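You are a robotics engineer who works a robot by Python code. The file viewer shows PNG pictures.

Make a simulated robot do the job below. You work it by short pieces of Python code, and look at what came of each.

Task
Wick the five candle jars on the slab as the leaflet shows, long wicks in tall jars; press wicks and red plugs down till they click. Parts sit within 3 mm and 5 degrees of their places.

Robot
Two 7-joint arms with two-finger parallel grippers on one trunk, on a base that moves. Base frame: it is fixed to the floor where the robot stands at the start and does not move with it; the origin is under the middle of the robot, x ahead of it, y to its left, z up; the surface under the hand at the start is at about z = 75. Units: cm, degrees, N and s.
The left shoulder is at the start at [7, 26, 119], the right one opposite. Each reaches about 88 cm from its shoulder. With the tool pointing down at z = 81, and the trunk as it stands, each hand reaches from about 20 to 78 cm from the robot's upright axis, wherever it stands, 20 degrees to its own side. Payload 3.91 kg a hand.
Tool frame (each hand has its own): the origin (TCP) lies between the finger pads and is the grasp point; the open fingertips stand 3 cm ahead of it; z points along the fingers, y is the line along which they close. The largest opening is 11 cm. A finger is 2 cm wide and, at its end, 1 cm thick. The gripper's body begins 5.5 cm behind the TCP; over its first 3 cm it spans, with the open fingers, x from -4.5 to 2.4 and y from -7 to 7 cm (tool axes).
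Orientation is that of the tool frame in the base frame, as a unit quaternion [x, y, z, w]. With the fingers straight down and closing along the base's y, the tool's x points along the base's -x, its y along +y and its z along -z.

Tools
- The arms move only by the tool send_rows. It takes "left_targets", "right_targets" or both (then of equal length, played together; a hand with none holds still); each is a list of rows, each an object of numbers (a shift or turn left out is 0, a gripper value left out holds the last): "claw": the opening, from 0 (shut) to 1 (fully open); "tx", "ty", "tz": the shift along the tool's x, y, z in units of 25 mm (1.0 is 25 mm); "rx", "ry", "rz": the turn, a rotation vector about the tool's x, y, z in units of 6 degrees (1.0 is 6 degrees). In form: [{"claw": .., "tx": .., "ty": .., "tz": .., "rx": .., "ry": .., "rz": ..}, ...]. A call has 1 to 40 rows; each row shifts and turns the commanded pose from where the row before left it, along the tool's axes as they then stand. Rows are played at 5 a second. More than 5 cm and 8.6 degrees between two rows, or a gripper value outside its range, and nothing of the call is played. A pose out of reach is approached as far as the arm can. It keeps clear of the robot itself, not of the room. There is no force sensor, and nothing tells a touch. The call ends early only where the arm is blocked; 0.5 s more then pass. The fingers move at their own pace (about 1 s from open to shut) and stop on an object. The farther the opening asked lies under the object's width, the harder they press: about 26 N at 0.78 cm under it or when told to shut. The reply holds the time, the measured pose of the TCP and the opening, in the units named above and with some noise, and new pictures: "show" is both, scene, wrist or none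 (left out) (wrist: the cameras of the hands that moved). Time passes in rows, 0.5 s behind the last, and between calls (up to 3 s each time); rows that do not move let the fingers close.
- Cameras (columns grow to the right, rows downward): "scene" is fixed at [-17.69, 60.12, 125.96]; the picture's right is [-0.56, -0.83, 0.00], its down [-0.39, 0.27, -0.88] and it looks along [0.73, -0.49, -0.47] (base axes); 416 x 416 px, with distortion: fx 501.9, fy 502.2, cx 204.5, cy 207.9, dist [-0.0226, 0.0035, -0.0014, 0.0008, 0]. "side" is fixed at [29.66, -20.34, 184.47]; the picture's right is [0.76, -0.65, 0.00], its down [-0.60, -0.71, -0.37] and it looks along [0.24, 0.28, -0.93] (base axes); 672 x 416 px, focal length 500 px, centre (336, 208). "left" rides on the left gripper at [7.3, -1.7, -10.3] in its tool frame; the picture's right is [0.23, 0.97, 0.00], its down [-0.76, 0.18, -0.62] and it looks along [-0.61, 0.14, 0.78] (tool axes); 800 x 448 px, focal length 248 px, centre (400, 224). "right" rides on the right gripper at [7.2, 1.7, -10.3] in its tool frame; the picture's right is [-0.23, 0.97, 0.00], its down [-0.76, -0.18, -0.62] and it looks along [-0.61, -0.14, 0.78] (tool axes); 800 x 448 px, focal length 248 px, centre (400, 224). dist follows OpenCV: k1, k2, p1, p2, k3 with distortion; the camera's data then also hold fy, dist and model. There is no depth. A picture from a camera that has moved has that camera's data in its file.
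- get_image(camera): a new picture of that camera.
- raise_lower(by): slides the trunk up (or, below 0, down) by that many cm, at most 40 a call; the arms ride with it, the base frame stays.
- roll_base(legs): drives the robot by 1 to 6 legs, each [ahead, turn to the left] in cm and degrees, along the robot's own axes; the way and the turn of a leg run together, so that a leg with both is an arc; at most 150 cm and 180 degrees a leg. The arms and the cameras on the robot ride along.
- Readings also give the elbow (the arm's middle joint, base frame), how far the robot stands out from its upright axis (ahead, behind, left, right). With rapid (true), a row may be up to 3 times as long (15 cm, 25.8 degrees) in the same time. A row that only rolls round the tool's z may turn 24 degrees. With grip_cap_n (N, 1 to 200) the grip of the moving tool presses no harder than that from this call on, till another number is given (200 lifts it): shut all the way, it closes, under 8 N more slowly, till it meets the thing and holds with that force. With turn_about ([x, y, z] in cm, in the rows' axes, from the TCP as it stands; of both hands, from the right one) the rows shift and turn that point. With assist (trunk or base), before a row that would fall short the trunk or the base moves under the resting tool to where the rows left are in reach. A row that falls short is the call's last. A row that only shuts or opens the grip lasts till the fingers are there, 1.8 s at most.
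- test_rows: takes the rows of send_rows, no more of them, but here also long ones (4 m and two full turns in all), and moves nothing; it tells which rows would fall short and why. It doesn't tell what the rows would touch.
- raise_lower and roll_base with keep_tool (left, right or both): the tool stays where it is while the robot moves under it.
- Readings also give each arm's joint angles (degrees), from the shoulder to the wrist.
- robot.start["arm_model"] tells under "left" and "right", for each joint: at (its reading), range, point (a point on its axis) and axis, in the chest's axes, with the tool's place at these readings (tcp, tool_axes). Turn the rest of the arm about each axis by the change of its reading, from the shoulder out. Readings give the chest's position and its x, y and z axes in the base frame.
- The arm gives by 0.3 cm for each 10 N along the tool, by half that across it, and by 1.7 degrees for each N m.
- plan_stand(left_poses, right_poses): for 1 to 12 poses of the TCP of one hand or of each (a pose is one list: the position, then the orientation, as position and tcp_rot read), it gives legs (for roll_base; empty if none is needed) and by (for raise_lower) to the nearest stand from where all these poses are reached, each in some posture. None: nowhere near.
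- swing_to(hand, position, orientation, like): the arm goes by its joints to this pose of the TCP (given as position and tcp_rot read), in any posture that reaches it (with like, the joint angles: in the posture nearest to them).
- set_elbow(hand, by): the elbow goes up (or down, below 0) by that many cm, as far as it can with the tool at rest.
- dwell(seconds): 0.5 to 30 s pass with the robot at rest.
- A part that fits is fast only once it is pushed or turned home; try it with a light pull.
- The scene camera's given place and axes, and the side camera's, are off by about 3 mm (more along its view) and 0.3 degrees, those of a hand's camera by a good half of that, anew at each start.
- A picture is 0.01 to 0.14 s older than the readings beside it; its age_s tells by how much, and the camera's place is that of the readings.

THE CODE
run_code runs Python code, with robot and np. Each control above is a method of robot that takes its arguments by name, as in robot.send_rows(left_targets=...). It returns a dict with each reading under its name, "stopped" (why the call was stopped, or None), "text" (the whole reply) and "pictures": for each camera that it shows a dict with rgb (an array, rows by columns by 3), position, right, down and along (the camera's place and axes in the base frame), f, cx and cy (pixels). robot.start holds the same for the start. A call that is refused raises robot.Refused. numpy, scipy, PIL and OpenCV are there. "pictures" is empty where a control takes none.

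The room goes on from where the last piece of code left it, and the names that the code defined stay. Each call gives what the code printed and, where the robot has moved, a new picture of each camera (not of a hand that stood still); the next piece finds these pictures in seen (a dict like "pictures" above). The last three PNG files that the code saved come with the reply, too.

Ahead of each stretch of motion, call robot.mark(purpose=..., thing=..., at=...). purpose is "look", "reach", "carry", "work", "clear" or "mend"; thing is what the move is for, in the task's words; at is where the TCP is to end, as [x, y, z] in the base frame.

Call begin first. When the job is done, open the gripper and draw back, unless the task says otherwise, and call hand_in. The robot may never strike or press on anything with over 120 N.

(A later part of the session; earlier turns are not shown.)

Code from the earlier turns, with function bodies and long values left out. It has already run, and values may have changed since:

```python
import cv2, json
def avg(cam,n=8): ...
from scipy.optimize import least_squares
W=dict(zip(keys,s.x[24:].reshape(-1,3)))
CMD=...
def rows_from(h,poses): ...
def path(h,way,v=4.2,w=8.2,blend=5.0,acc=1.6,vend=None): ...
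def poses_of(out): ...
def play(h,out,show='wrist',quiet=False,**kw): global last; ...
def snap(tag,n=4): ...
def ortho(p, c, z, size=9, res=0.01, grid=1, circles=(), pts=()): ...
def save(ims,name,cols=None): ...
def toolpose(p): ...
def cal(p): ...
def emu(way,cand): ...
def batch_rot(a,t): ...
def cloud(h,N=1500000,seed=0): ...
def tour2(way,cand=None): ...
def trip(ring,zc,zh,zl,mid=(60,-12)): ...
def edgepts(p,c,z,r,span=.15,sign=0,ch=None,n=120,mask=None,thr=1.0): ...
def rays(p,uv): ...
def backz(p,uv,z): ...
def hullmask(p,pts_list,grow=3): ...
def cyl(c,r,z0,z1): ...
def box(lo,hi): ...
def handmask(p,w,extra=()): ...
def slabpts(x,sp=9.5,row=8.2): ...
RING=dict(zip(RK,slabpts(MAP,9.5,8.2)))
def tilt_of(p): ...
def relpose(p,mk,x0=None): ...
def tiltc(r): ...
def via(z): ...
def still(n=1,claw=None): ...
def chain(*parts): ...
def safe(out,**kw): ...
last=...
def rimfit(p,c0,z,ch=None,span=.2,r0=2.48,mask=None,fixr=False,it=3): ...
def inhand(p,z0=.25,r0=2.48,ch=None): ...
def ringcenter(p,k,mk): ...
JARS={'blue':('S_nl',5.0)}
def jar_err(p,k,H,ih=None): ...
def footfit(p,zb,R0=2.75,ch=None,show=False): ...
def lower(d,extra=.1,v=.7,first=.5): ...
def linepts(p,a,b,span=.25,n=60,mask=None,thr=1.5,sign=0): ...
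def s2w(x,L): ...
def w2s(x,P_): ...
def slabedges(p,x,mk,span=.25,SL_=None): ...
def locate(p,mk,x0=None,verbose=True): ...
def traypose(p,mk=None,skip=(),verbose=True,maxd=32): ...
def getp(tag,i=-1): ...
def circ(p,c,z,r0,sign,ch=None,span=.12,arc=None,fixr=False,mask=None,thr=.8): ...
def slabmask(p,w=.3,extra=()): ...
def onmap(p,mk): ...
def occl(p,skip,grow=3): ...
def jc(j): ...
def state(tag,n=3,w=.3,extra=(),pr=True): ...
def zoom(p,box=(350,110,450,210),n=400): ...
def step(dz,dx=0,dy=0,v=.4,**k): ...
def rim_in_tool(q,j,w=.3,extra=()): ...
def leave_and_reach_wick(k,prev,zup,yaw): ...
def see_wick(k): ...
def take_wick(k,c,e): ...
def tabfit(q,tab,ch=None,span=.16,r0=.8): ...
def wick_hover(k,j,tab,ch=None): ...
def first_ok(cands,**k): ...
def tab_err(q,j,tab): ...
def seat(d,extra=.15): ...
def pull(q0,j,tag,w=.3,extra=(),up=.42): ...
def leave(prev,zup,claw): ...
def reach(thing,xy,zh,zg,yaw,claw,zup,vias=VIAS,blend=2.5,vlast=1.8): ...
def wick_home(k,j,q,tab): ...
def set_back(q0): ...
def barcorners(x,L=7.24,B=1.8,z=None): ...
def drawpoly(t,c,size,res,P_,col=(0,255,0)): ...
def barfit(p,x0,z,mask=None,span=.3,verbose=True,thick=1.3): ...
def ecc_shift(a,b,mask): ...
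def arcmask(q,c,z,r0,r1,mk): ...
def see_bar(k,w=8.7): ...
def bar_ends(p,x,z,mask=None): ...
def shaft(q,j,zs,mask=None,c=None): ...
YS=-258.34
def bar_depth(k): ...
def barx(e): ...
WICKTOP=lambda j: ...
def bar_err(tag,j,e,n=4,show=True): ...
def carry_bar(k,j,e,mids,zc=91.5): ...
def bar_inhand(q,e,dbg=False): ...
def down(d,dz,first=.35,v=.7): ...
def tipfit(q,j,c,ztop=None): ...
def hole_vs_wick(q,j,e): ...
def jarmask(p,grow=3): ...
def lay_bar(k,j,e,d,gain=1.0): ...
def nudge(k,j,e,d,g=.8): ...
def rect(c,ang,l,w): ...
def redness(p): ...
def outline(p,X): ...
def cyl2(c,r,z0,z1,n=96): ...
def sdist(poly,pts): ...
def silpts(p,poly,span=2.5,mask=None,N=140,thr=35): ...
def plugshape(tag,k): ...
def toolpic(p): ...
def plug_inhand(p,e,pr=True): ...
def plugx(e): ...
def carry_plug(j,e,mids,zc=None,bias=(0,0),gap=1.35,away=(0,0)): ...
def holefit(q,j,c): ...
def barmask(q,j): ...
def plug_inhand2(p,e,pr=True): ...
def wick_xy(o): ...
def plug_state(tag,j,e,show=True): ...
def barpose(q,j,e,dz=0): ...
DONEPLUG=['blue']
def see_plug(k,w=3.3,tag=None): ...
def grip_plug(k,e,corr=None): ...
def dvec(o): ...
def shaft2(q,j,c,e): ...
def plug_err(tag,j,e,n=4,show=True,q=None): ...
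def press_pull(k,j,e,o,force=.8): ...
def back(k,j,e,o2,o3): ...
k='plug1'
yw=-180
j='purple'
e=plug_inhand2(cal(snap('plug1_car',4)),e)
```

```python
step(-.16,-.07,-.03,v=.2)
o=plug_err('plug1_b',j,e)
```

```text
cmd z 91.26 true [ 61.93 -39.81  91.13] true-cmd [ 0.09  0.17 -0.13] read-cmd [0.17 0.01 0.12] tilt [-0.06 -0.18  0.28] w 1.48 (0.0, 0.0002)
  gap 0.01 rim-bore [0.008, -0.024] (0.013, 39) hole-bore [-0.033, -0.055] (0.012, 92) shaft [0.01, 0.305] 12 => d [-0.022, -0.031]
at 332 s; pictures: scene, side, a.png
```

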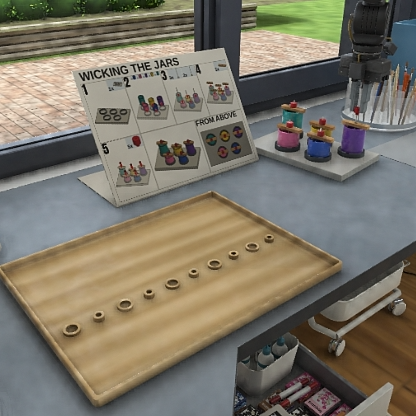

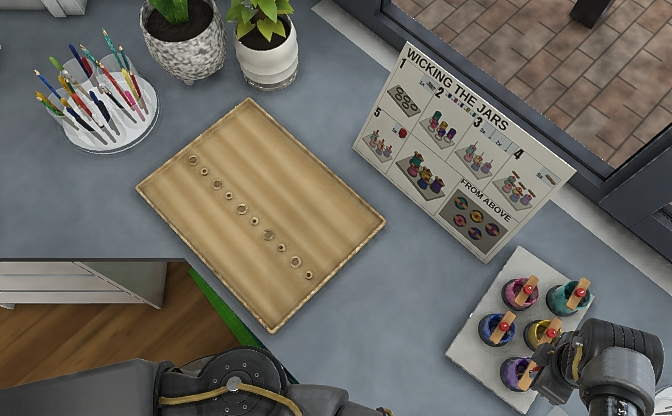

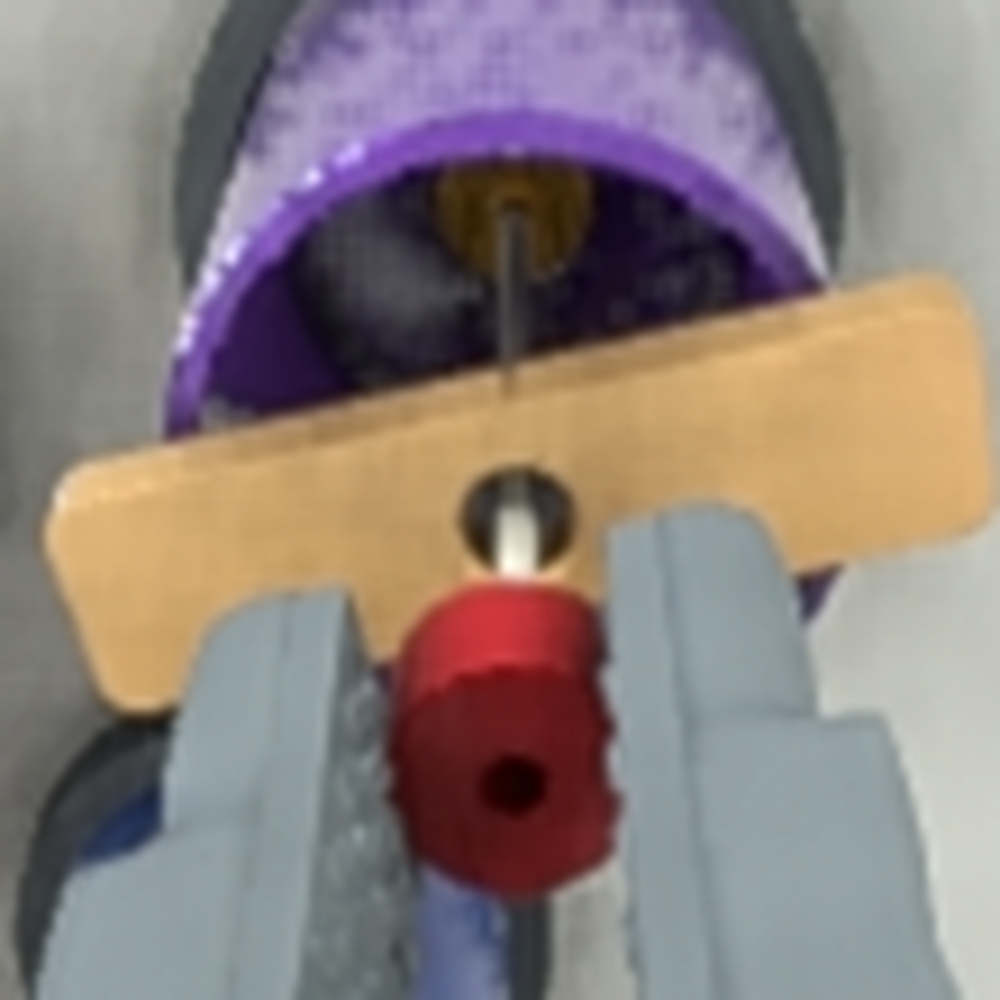

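```python
robot.mark(purpose='work',thing='red plug',at=[*CMD['right']['p'][:2],88.55])
step(-.68,0,0,v=.25)
o=plug_err('plug1_c',j,e); plug_inhand2(o['q'],e)
if o['gap']<-.38:
    step(-(o['gap']+2.57-.28),*((o['hole']-o['b'][:2]+o['d'])/2*.6),v=.45); o=plug_state('plug1_d',j,e)
```

```text
cmd z 90.58 true [ 61.91 -39.84  90.56] true-cmd [ 0.07  0.14 -0.02] read-cmd [ 0.19  0.04 -0.04] tilt [-0.22 -0.17  0.37] w 1.48 (0.0, 0.0001)
  gap -0.56 rim-bore [0.043, 0.036] (0.01, 40) hole-bore [-0.006, 0.022] (0.014, 89) shaft [0.0, 0.29] 4 => d [0.019, 0.033]
  bore [-0.065, 0.039, 2.031] r 0.21 (0.004, 120) top by far edge [-0.06, 0.046] underside by near edge [-0.09, 0.04]
  cmd z 88.85 true [ 61.85 -39.74  88.82] true-cmd [ 0.    0.23 -0.03] read-cmd [0.01 0.12 0.11] tilt [-0.15 -0.11  0.36] w 1.48 (-0.0001, 0.0003)
  head above bar 0.27 rim-bore [0.131, -0.072] (0.012, 39) jar off ring [ 0.02 -0.09]
  bore [-0.032, -0.004, 2.031] r 0.27 (0.016, 115) top by far edge [-0.164, 0.029] underside by near edge [-0.099, 0.043]
at 335 s; pictures: scene, right, side, a.png
```

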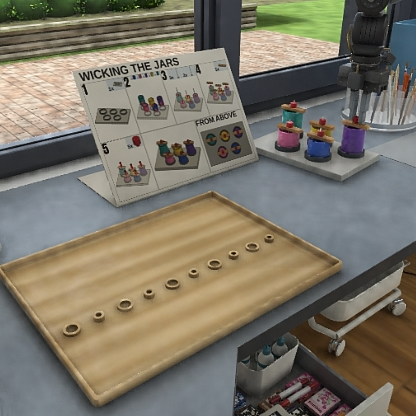

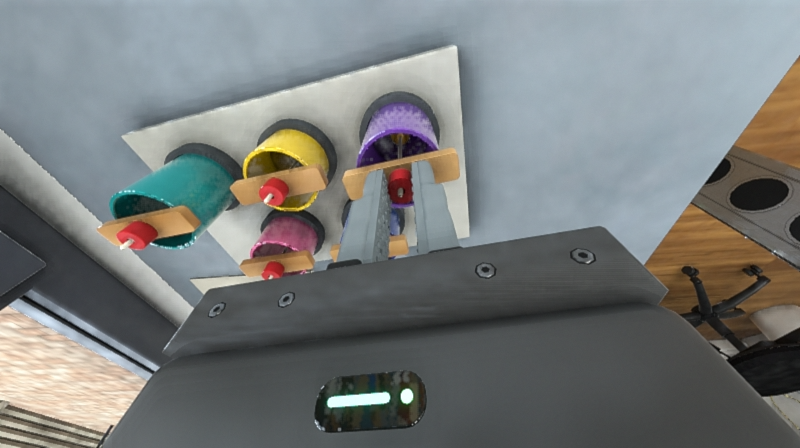

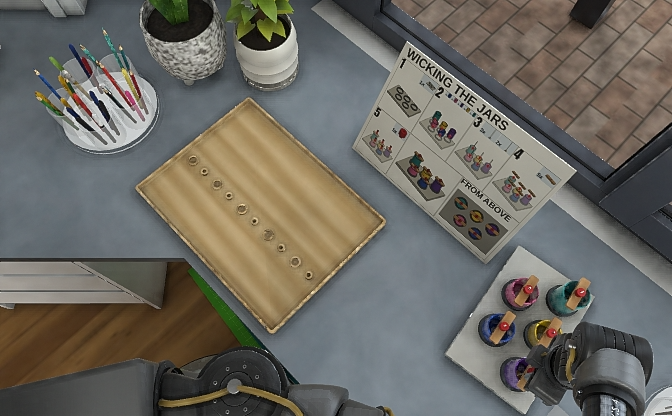

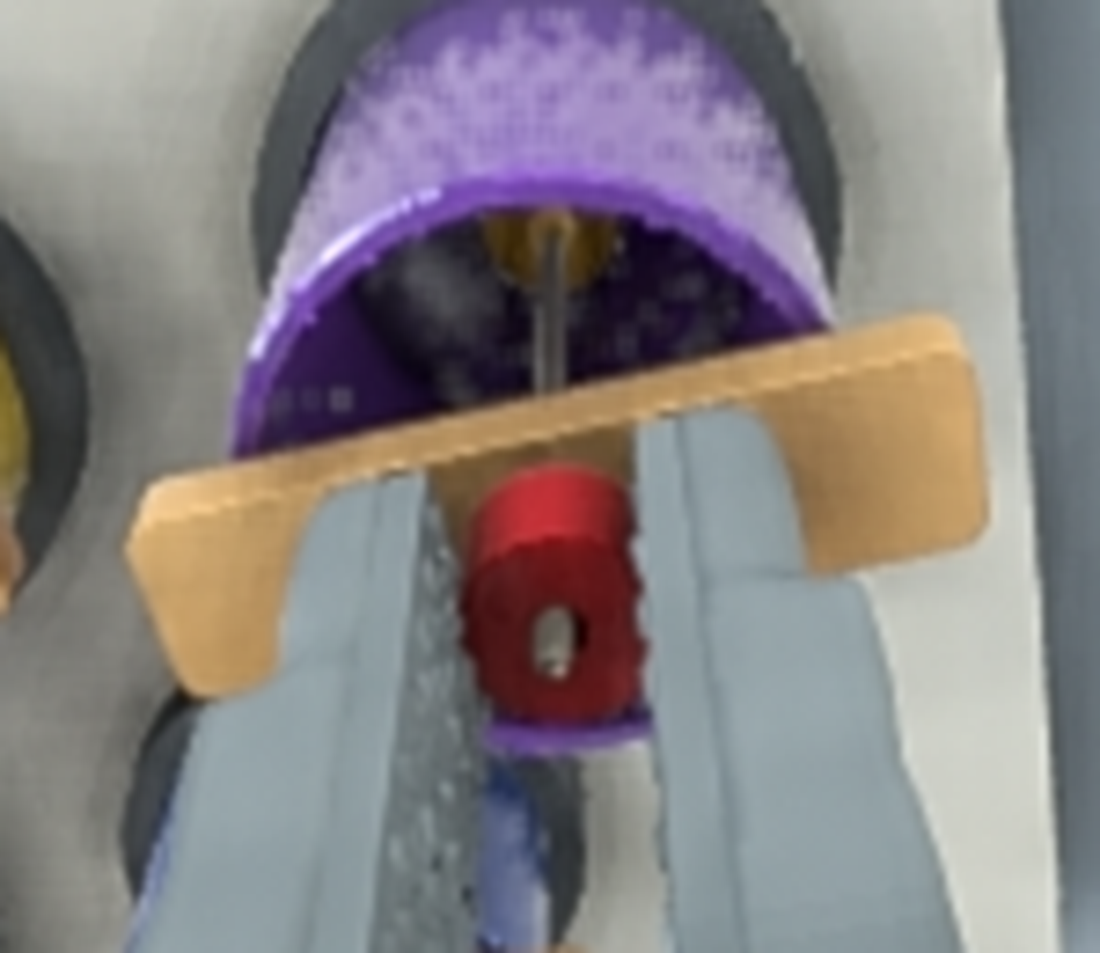

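```python
o['d']=o['d']*1.5
o2,o3=press_pull('plug1',j,e,o)
```

```text
cmd z 87.71 true [ 61.87 -39.77  88.45] true-cmd [-0.05  0.24  0.74] read-cmd [0.04 0.05 0.84] tilt [-0.17 -0.34  0.25] w 1.49 (0.0, -0.0027)
  head above bar -0.10 rim-bore [0.064, -0.062] (0.014, 40) jar off ring [-0.   -0.11]
  bore [0.04, 0.033, 2.031] r 0.24 (0.02, 117) top by far edge [-0.07, 0.039] underside by near edge [-0.019, 0.27]
  cmd z 88.77 true [ 61.85 -39.84  88.7 ] true-cmd [-0.07  0.17 -0.07] read-cmd [-0.06 -0.01 -0.09] tilt [ 0.1  -0.04  0.25] w 1.48 (-0.0001, -0.0003)
  head above bar 0.15 rim-bore [0.094, -0.011] (0.014, 40) jar off ring [-0.01 -0.12]
  bore [-0.005, 0.013, 2.031] r 0.27 (0.023, 114) top by far edge [-0.075, 0.04] underside by near edge [-0.0, -0.08]
far edge of bar in hand [ 0.28 -0.  ] [0.28 0.  ]
at 337 s; pictures: scene, side, a.png
```

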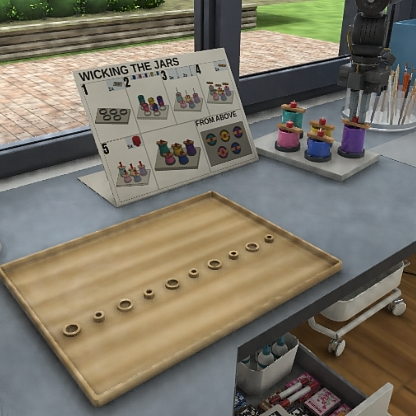

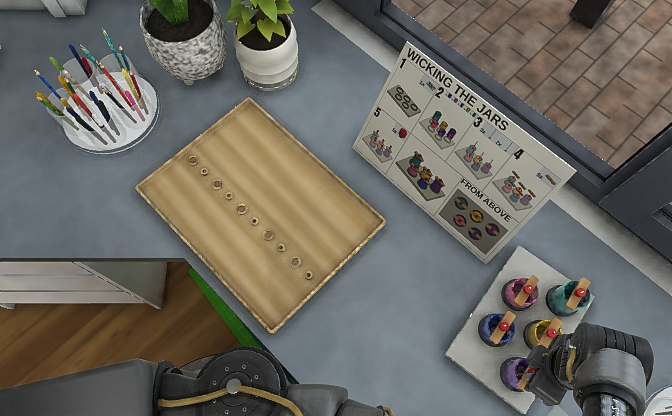

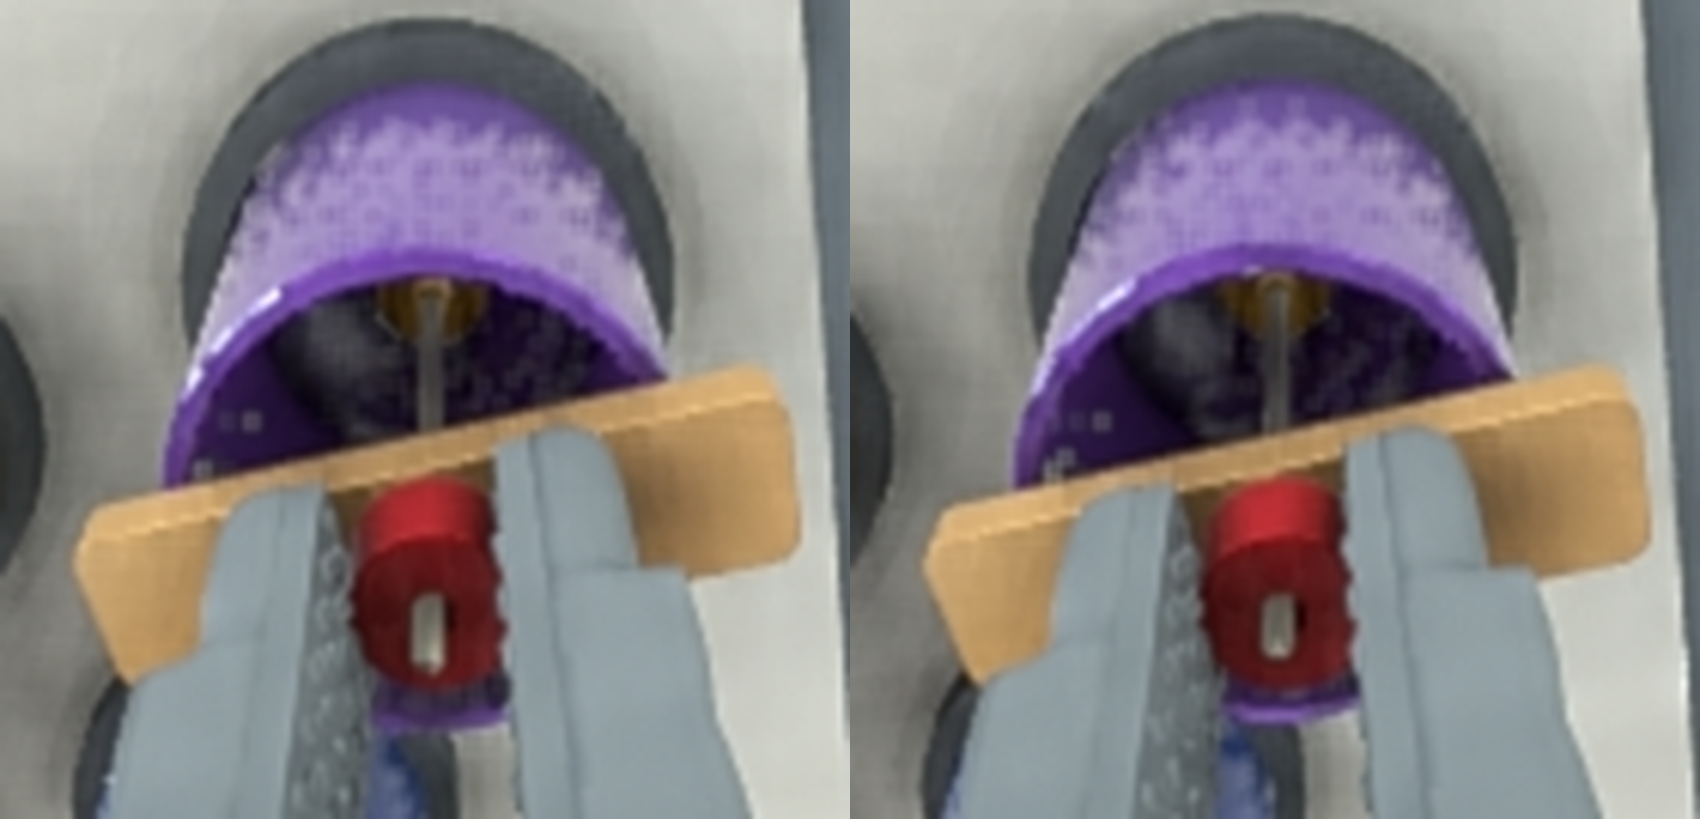

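```python
ECH=0
for kk,jj in [('plug3','blue'),('plug4','pink'),('plug5','teal'),('plug2','yellow'),('plug1','purple')]:
    a=getp(kk+('_p2' if kk=='plug3' else '_p')); b=getp(kk+'_pull')
    m=np.zeros((448,800),bool); m[143:188,442:467]=True; m[165:207,336:358]=True
    A_=a['rgb'].astype(int); bar=(A_[...,0]>A_[...,2]+45)&(A_[...,0]>A_[...,1]+25)&(A_[...,1]>A_[...,2]+20); m&=cv2.dilate(bar.astype(np.uint8),np.ones((3,3)))>0
    m2=np.zeros((448,800),bool); m2[118:140,385:415]=True
    ECH=0; sb=ecc_shift(a,b,m); ECH=2 if jj in('blue','purple','teal') else 0; sr=ecc_shift(a,b,m2)
    print(jj,'bar shift px',sb[:2].round(2),'rim shift px',sr[:2].round(2))
```

```text
blue bar shift px [0.01 0.03] rim shift px [-1.27 -2.45]
pink bar shift px [ 0.01 -0.  ] rim shift px [ 0.4  -3.44]
teal bar shift px [0.01 0.01] rim shift px [-0.24 -2.63]
yellow bar shift px [ 0.01 -0.09] rim shift px [ 2.35 -2.17]
purple bar shift px [0.03 0.01] rim shift px [-0.58 -0.47]
at 337 s; pictures: none, as the robot has not moved
```

```python
step(toolpose(o2['q'])[0][2]-.06-CMD['right']['p'][2],.04,0,v=.5); o4=plug_state('plug1_set',j,e); DONEPLUG.append(j)
P0=CMD['right']['p'].copy()
for tgt in[(48,-38,99),(50,-42,99),(46,-30,97)]:
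    out=path('right',[((P0[0],P0[1],94),YS,.3,2.2),(tgt,YS,1.)],blend=2)
    print(tgt,robot.test_rows(right_targets=rows_from('right',poses_of(out[:40])))['text'][:200])
```

```text
cmd z 88.39 true [ 61.9  -39.85  88.42] true-cmd [-0.07  0.16  0.03] read-cmd [0.03 0.04 0.13] tilt [0.16 0.02 0.27] w 1.48 (-0.0001, -0.0001)
  head above bar -0.13 rim-bore [0.065, -0.011] (0.018, 41) jar off ring [-0.   -0.12]
  bore [0.022, 0.031, 2.031] r 0.25 (0.01, 115) top by far edge [-0.083, 0.028] underside by near edge [-0.017, 0.237]
(48, -38, 99) every row is in reach
(50, -42, 99) every row is in reach
(46, -30, 97) every row is in reach
at 337 s; pictures: scene, side, a.png
```

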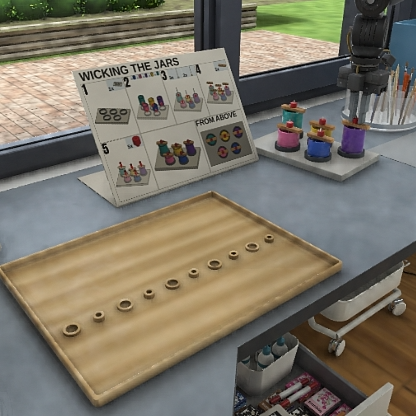

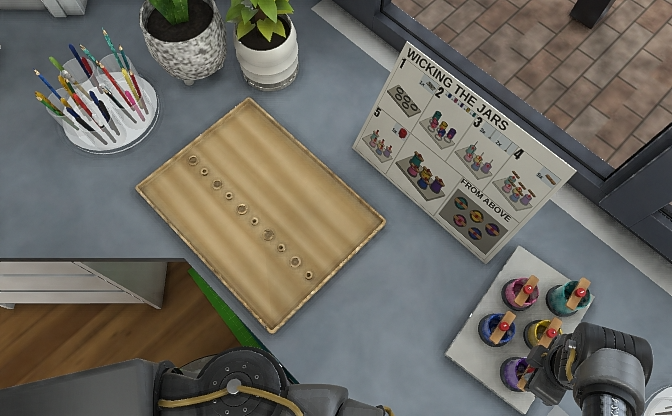

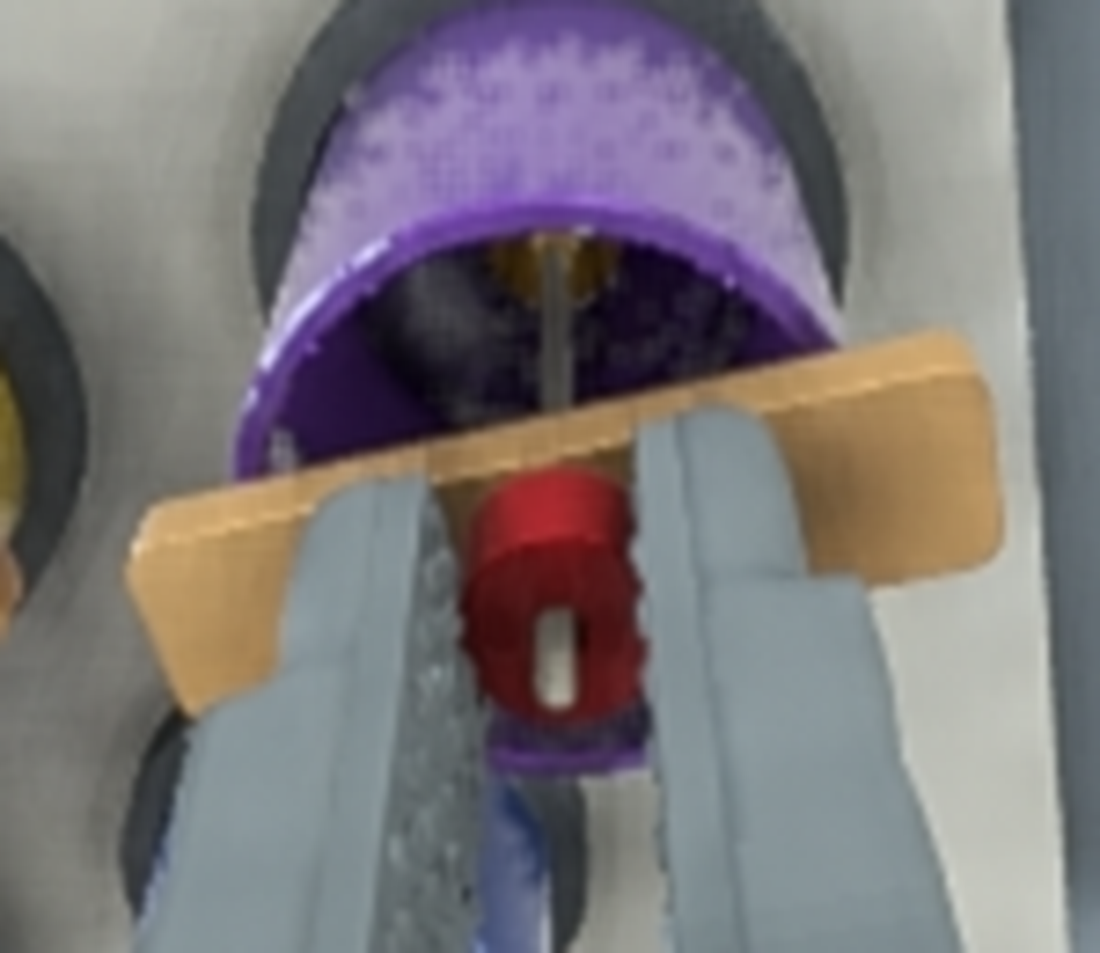

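```python
tgt=(48,-38,99); robot.mark(purpose='clear',thing='red plug',at=list(tgt))
play('right',still(1,.35),show='none',quiet=True)
r=safe(path('right',[((P0[0],P0[1],94),YS,.35,2.2),(tgt,YS,1.)],blend=2))
pf=cal(snap('final',6)); sc=avg('scene',8); sd=avg('side',8)
save([zoom(sc,(245,85,395,190),1300)],'a.png'); save([zoom(sd,(435,235,605,416),900),zoom(sd,(440,180,520,250),900)],'b.png'); save([zoom(sc,(70,45,265,210),1500)],'c.png')
```

```text
t 340.3 pos [48.14, -37.97, 98.96] err [ 0.14  0.03 -0.04] rot err [-0.18  0.14  0.36] w 10.97 q [ 55 146 -99 128 -50   6  32] elb [ 32 -47 140] cz 123.7
at 340 s; pictures: scene, right, side, a.png, b.png, c.png
```

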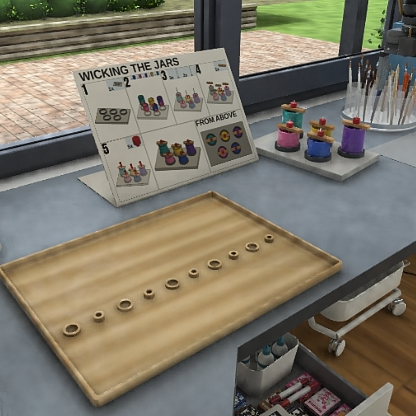

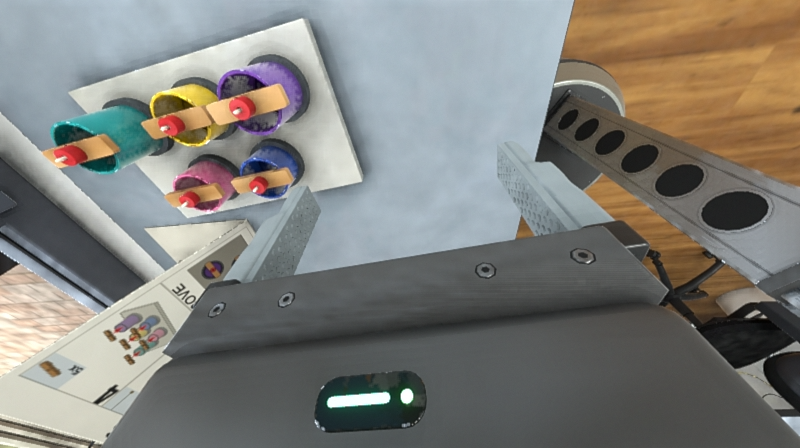

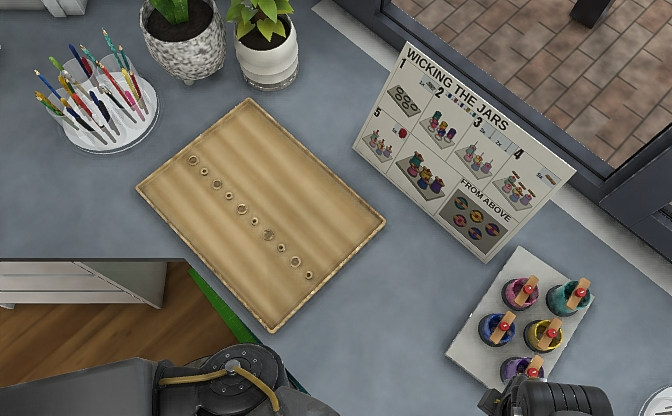

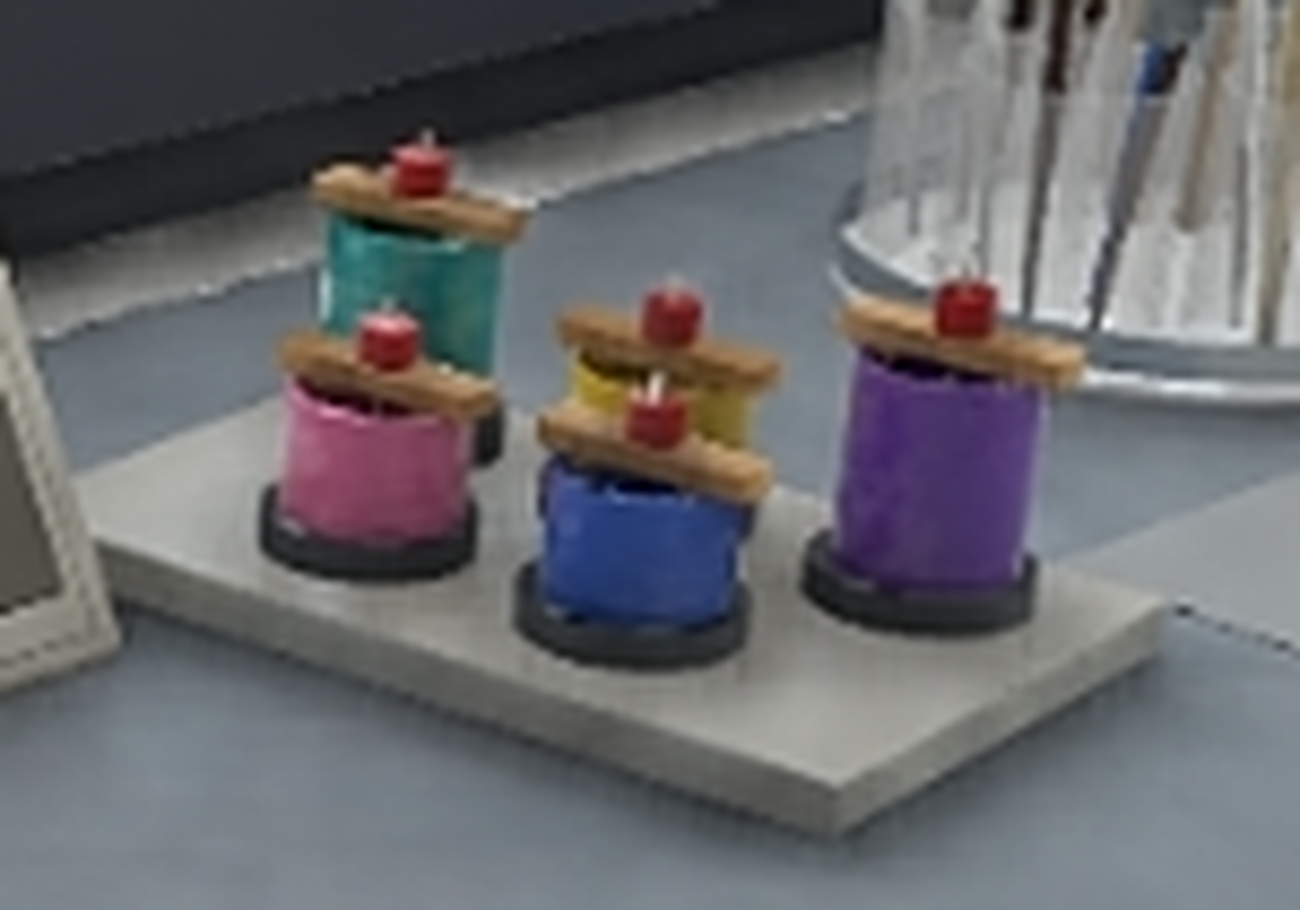

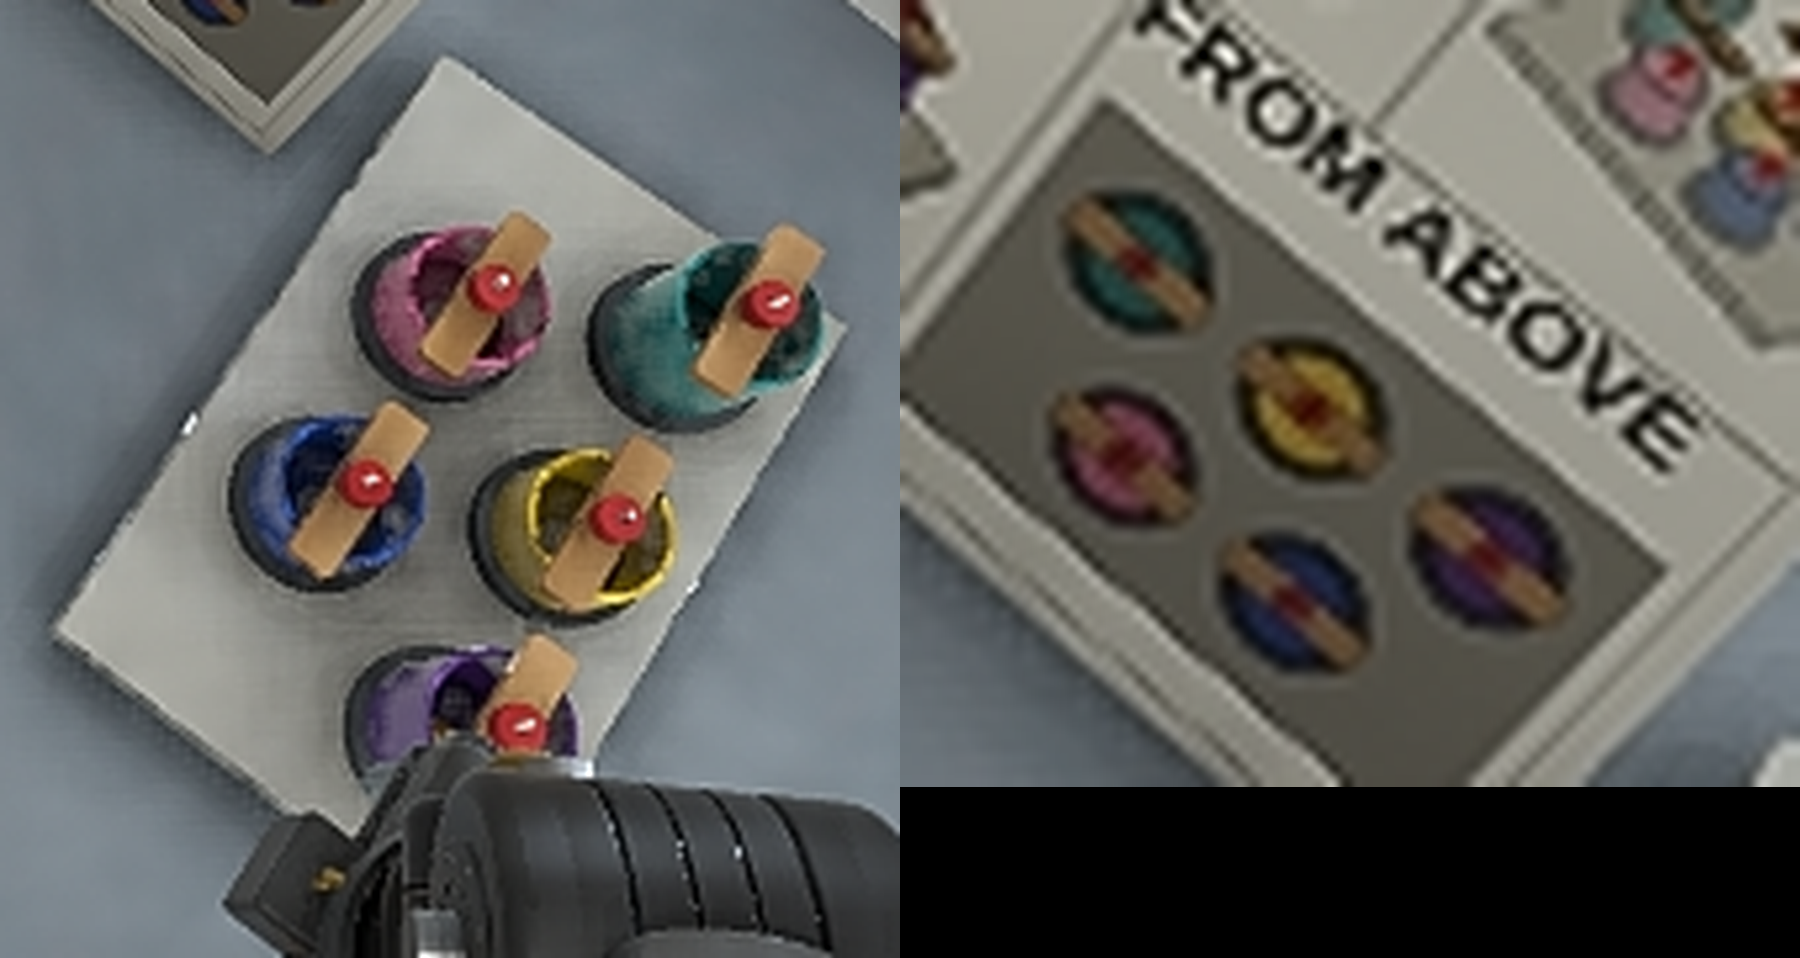

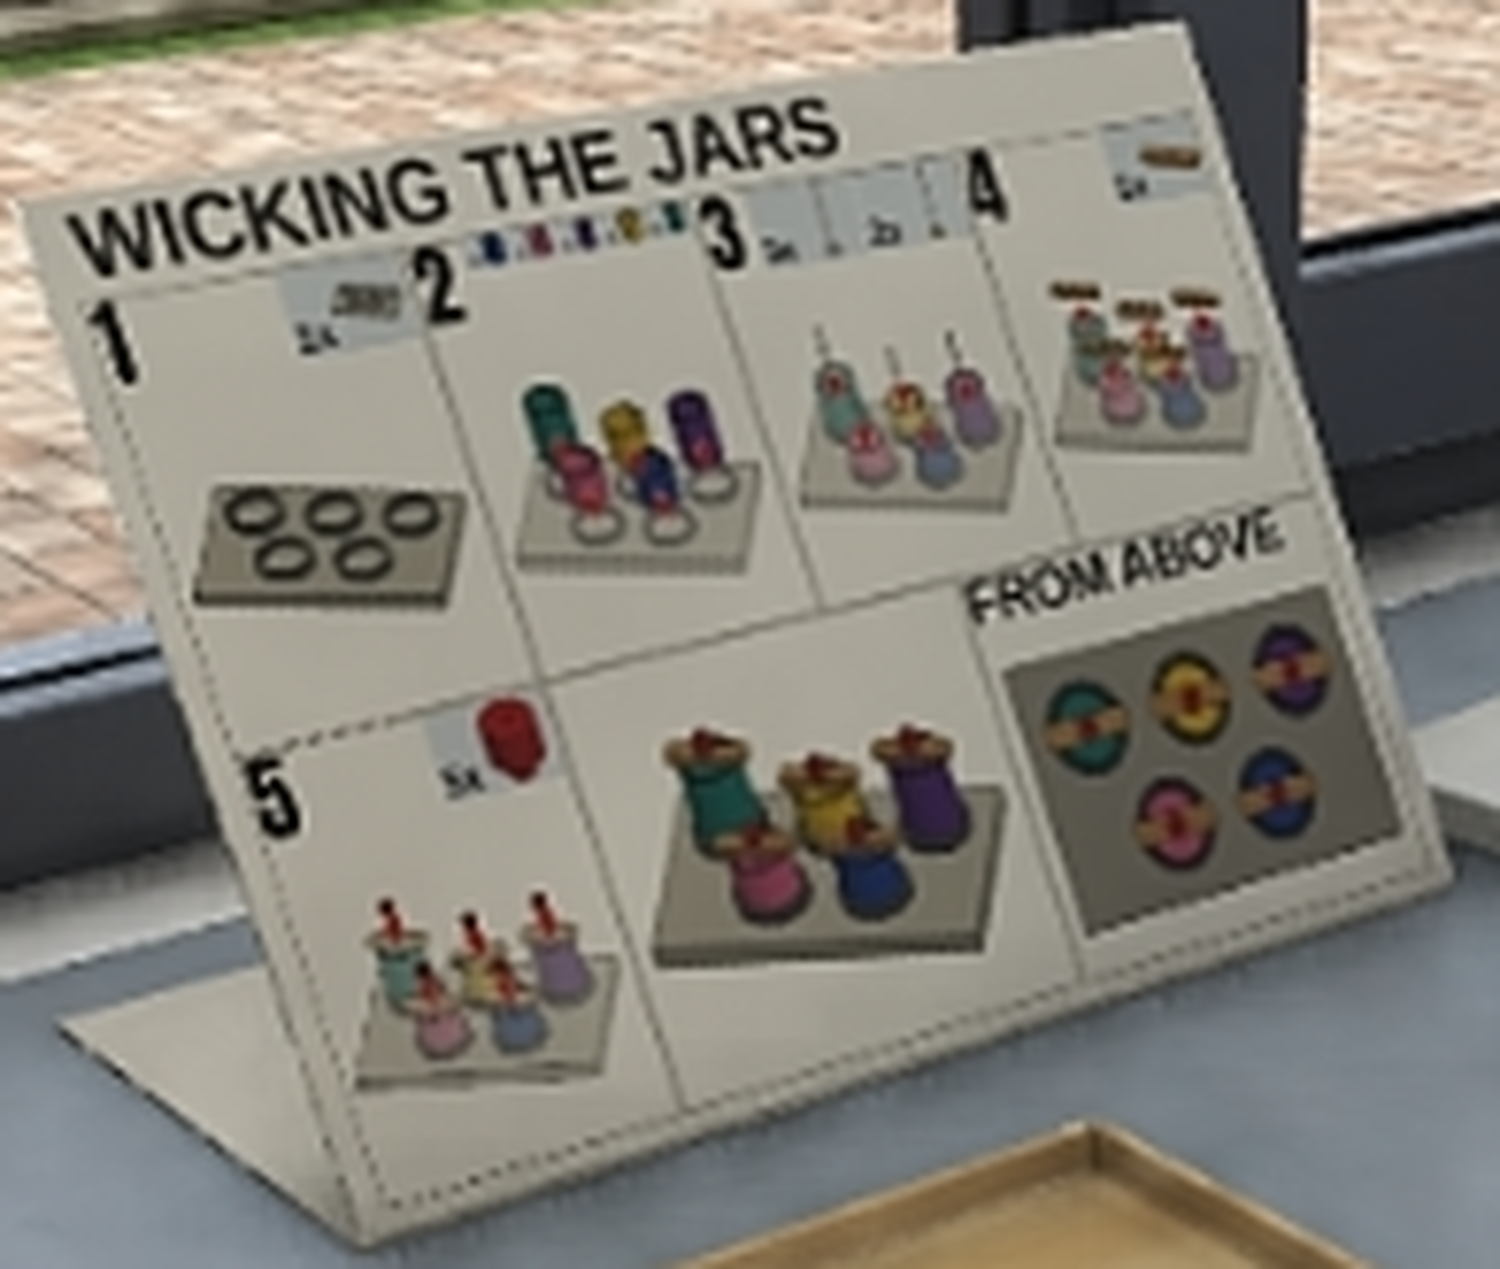

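```python
q=state('final2',6,11.)
ims=[]
for j in JARS:
    H=77.02+JARS[j][1]; z=H+.8; c=RING[JARS[j][0]]; x=np.r_[c,11.66]; res=[]
    cam=w2s(x,q['position'][:2]); side=1 if cam[1]<0 else 3
    cs=barcorners(x,L=6.4,z=z); uv=linepts(q,cs[side],cs[(side+1)%4],span=.3,thr=.3); E=w2s(x,backz(q,uv,z)); E=E[(E[:,0]<-1.0)|(E[:,0]>2.2)]
    s=least_squares(lambda a:E[:,1]-a[0]-a[1]*E[:,0],[np.median(E[:,1]),0],loss='cauchy',f_scale=.02)
    print(j,'bar angle off %.1f deg, edge at %.2f (0.9), res %.3f n %d'%(np.degrees(np.arctan(s.x[1])),s.x[0],np.median(abs(s.fun)),len(E)))
    a=ortho(q,c,z,size=9,res=.025,grid=0,pts=rect(c,11.66,7.2,1.8)); b=ortho(q,c,z+1.2,size=9,res=.025,grid=0,circles=[(*c,.83)]); ims.append(np.vstack([a,b]))
save(ims,'a.png')
```

```text
cmd z 99.00 true [ 48.15 -37.85  99.13] true-cmd [0.15 0.15 0.13] read-cmd [ 0.14  0.03 -0.04] tilt [-0.    0.17  0.24] w 10.97 (-0.0007, -0.0001)
blue bar angle off -1.1 deg, edge at 0.78 (0.9), res 0.007 n 28
teal bar angle off -0.3 deg, edge at 0.84 (0.9), res 0.005 n 28
yellow bar angle off -0.2 deg, edge at 0.86 (0.9), res 0.008 n 28
purple bar angle off 0.6 deg, edge at 0.74 (0.9), res 0.005 n 28
pink bar angle off -1.0 deg, edge at 0.73 (0.9), res 0.010 n 27
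at 340 s; pictures: a.png
```

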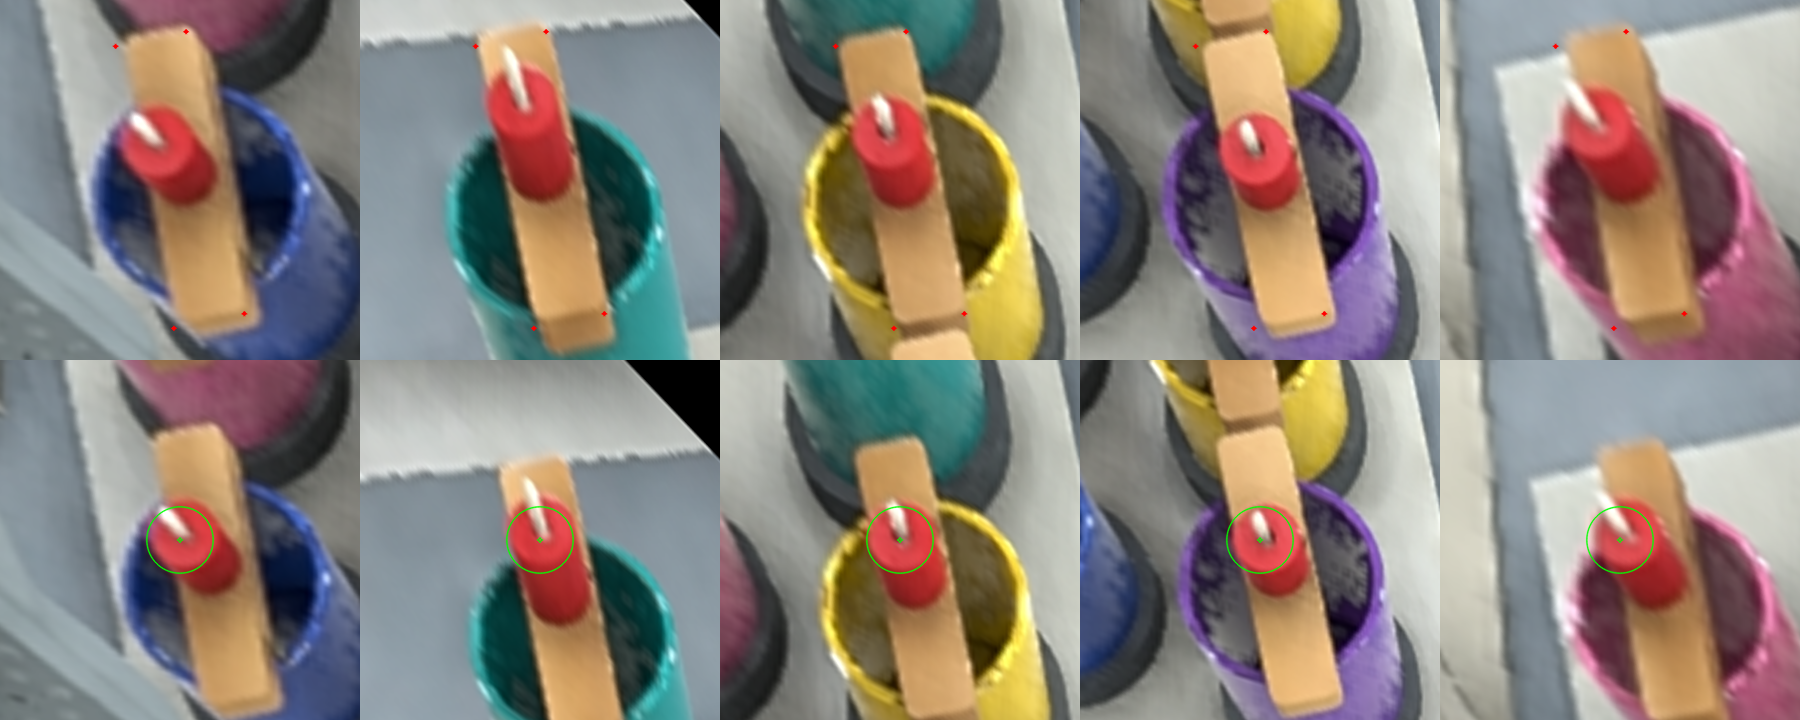

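Request:
hand_in()

```text
Handed in.
```

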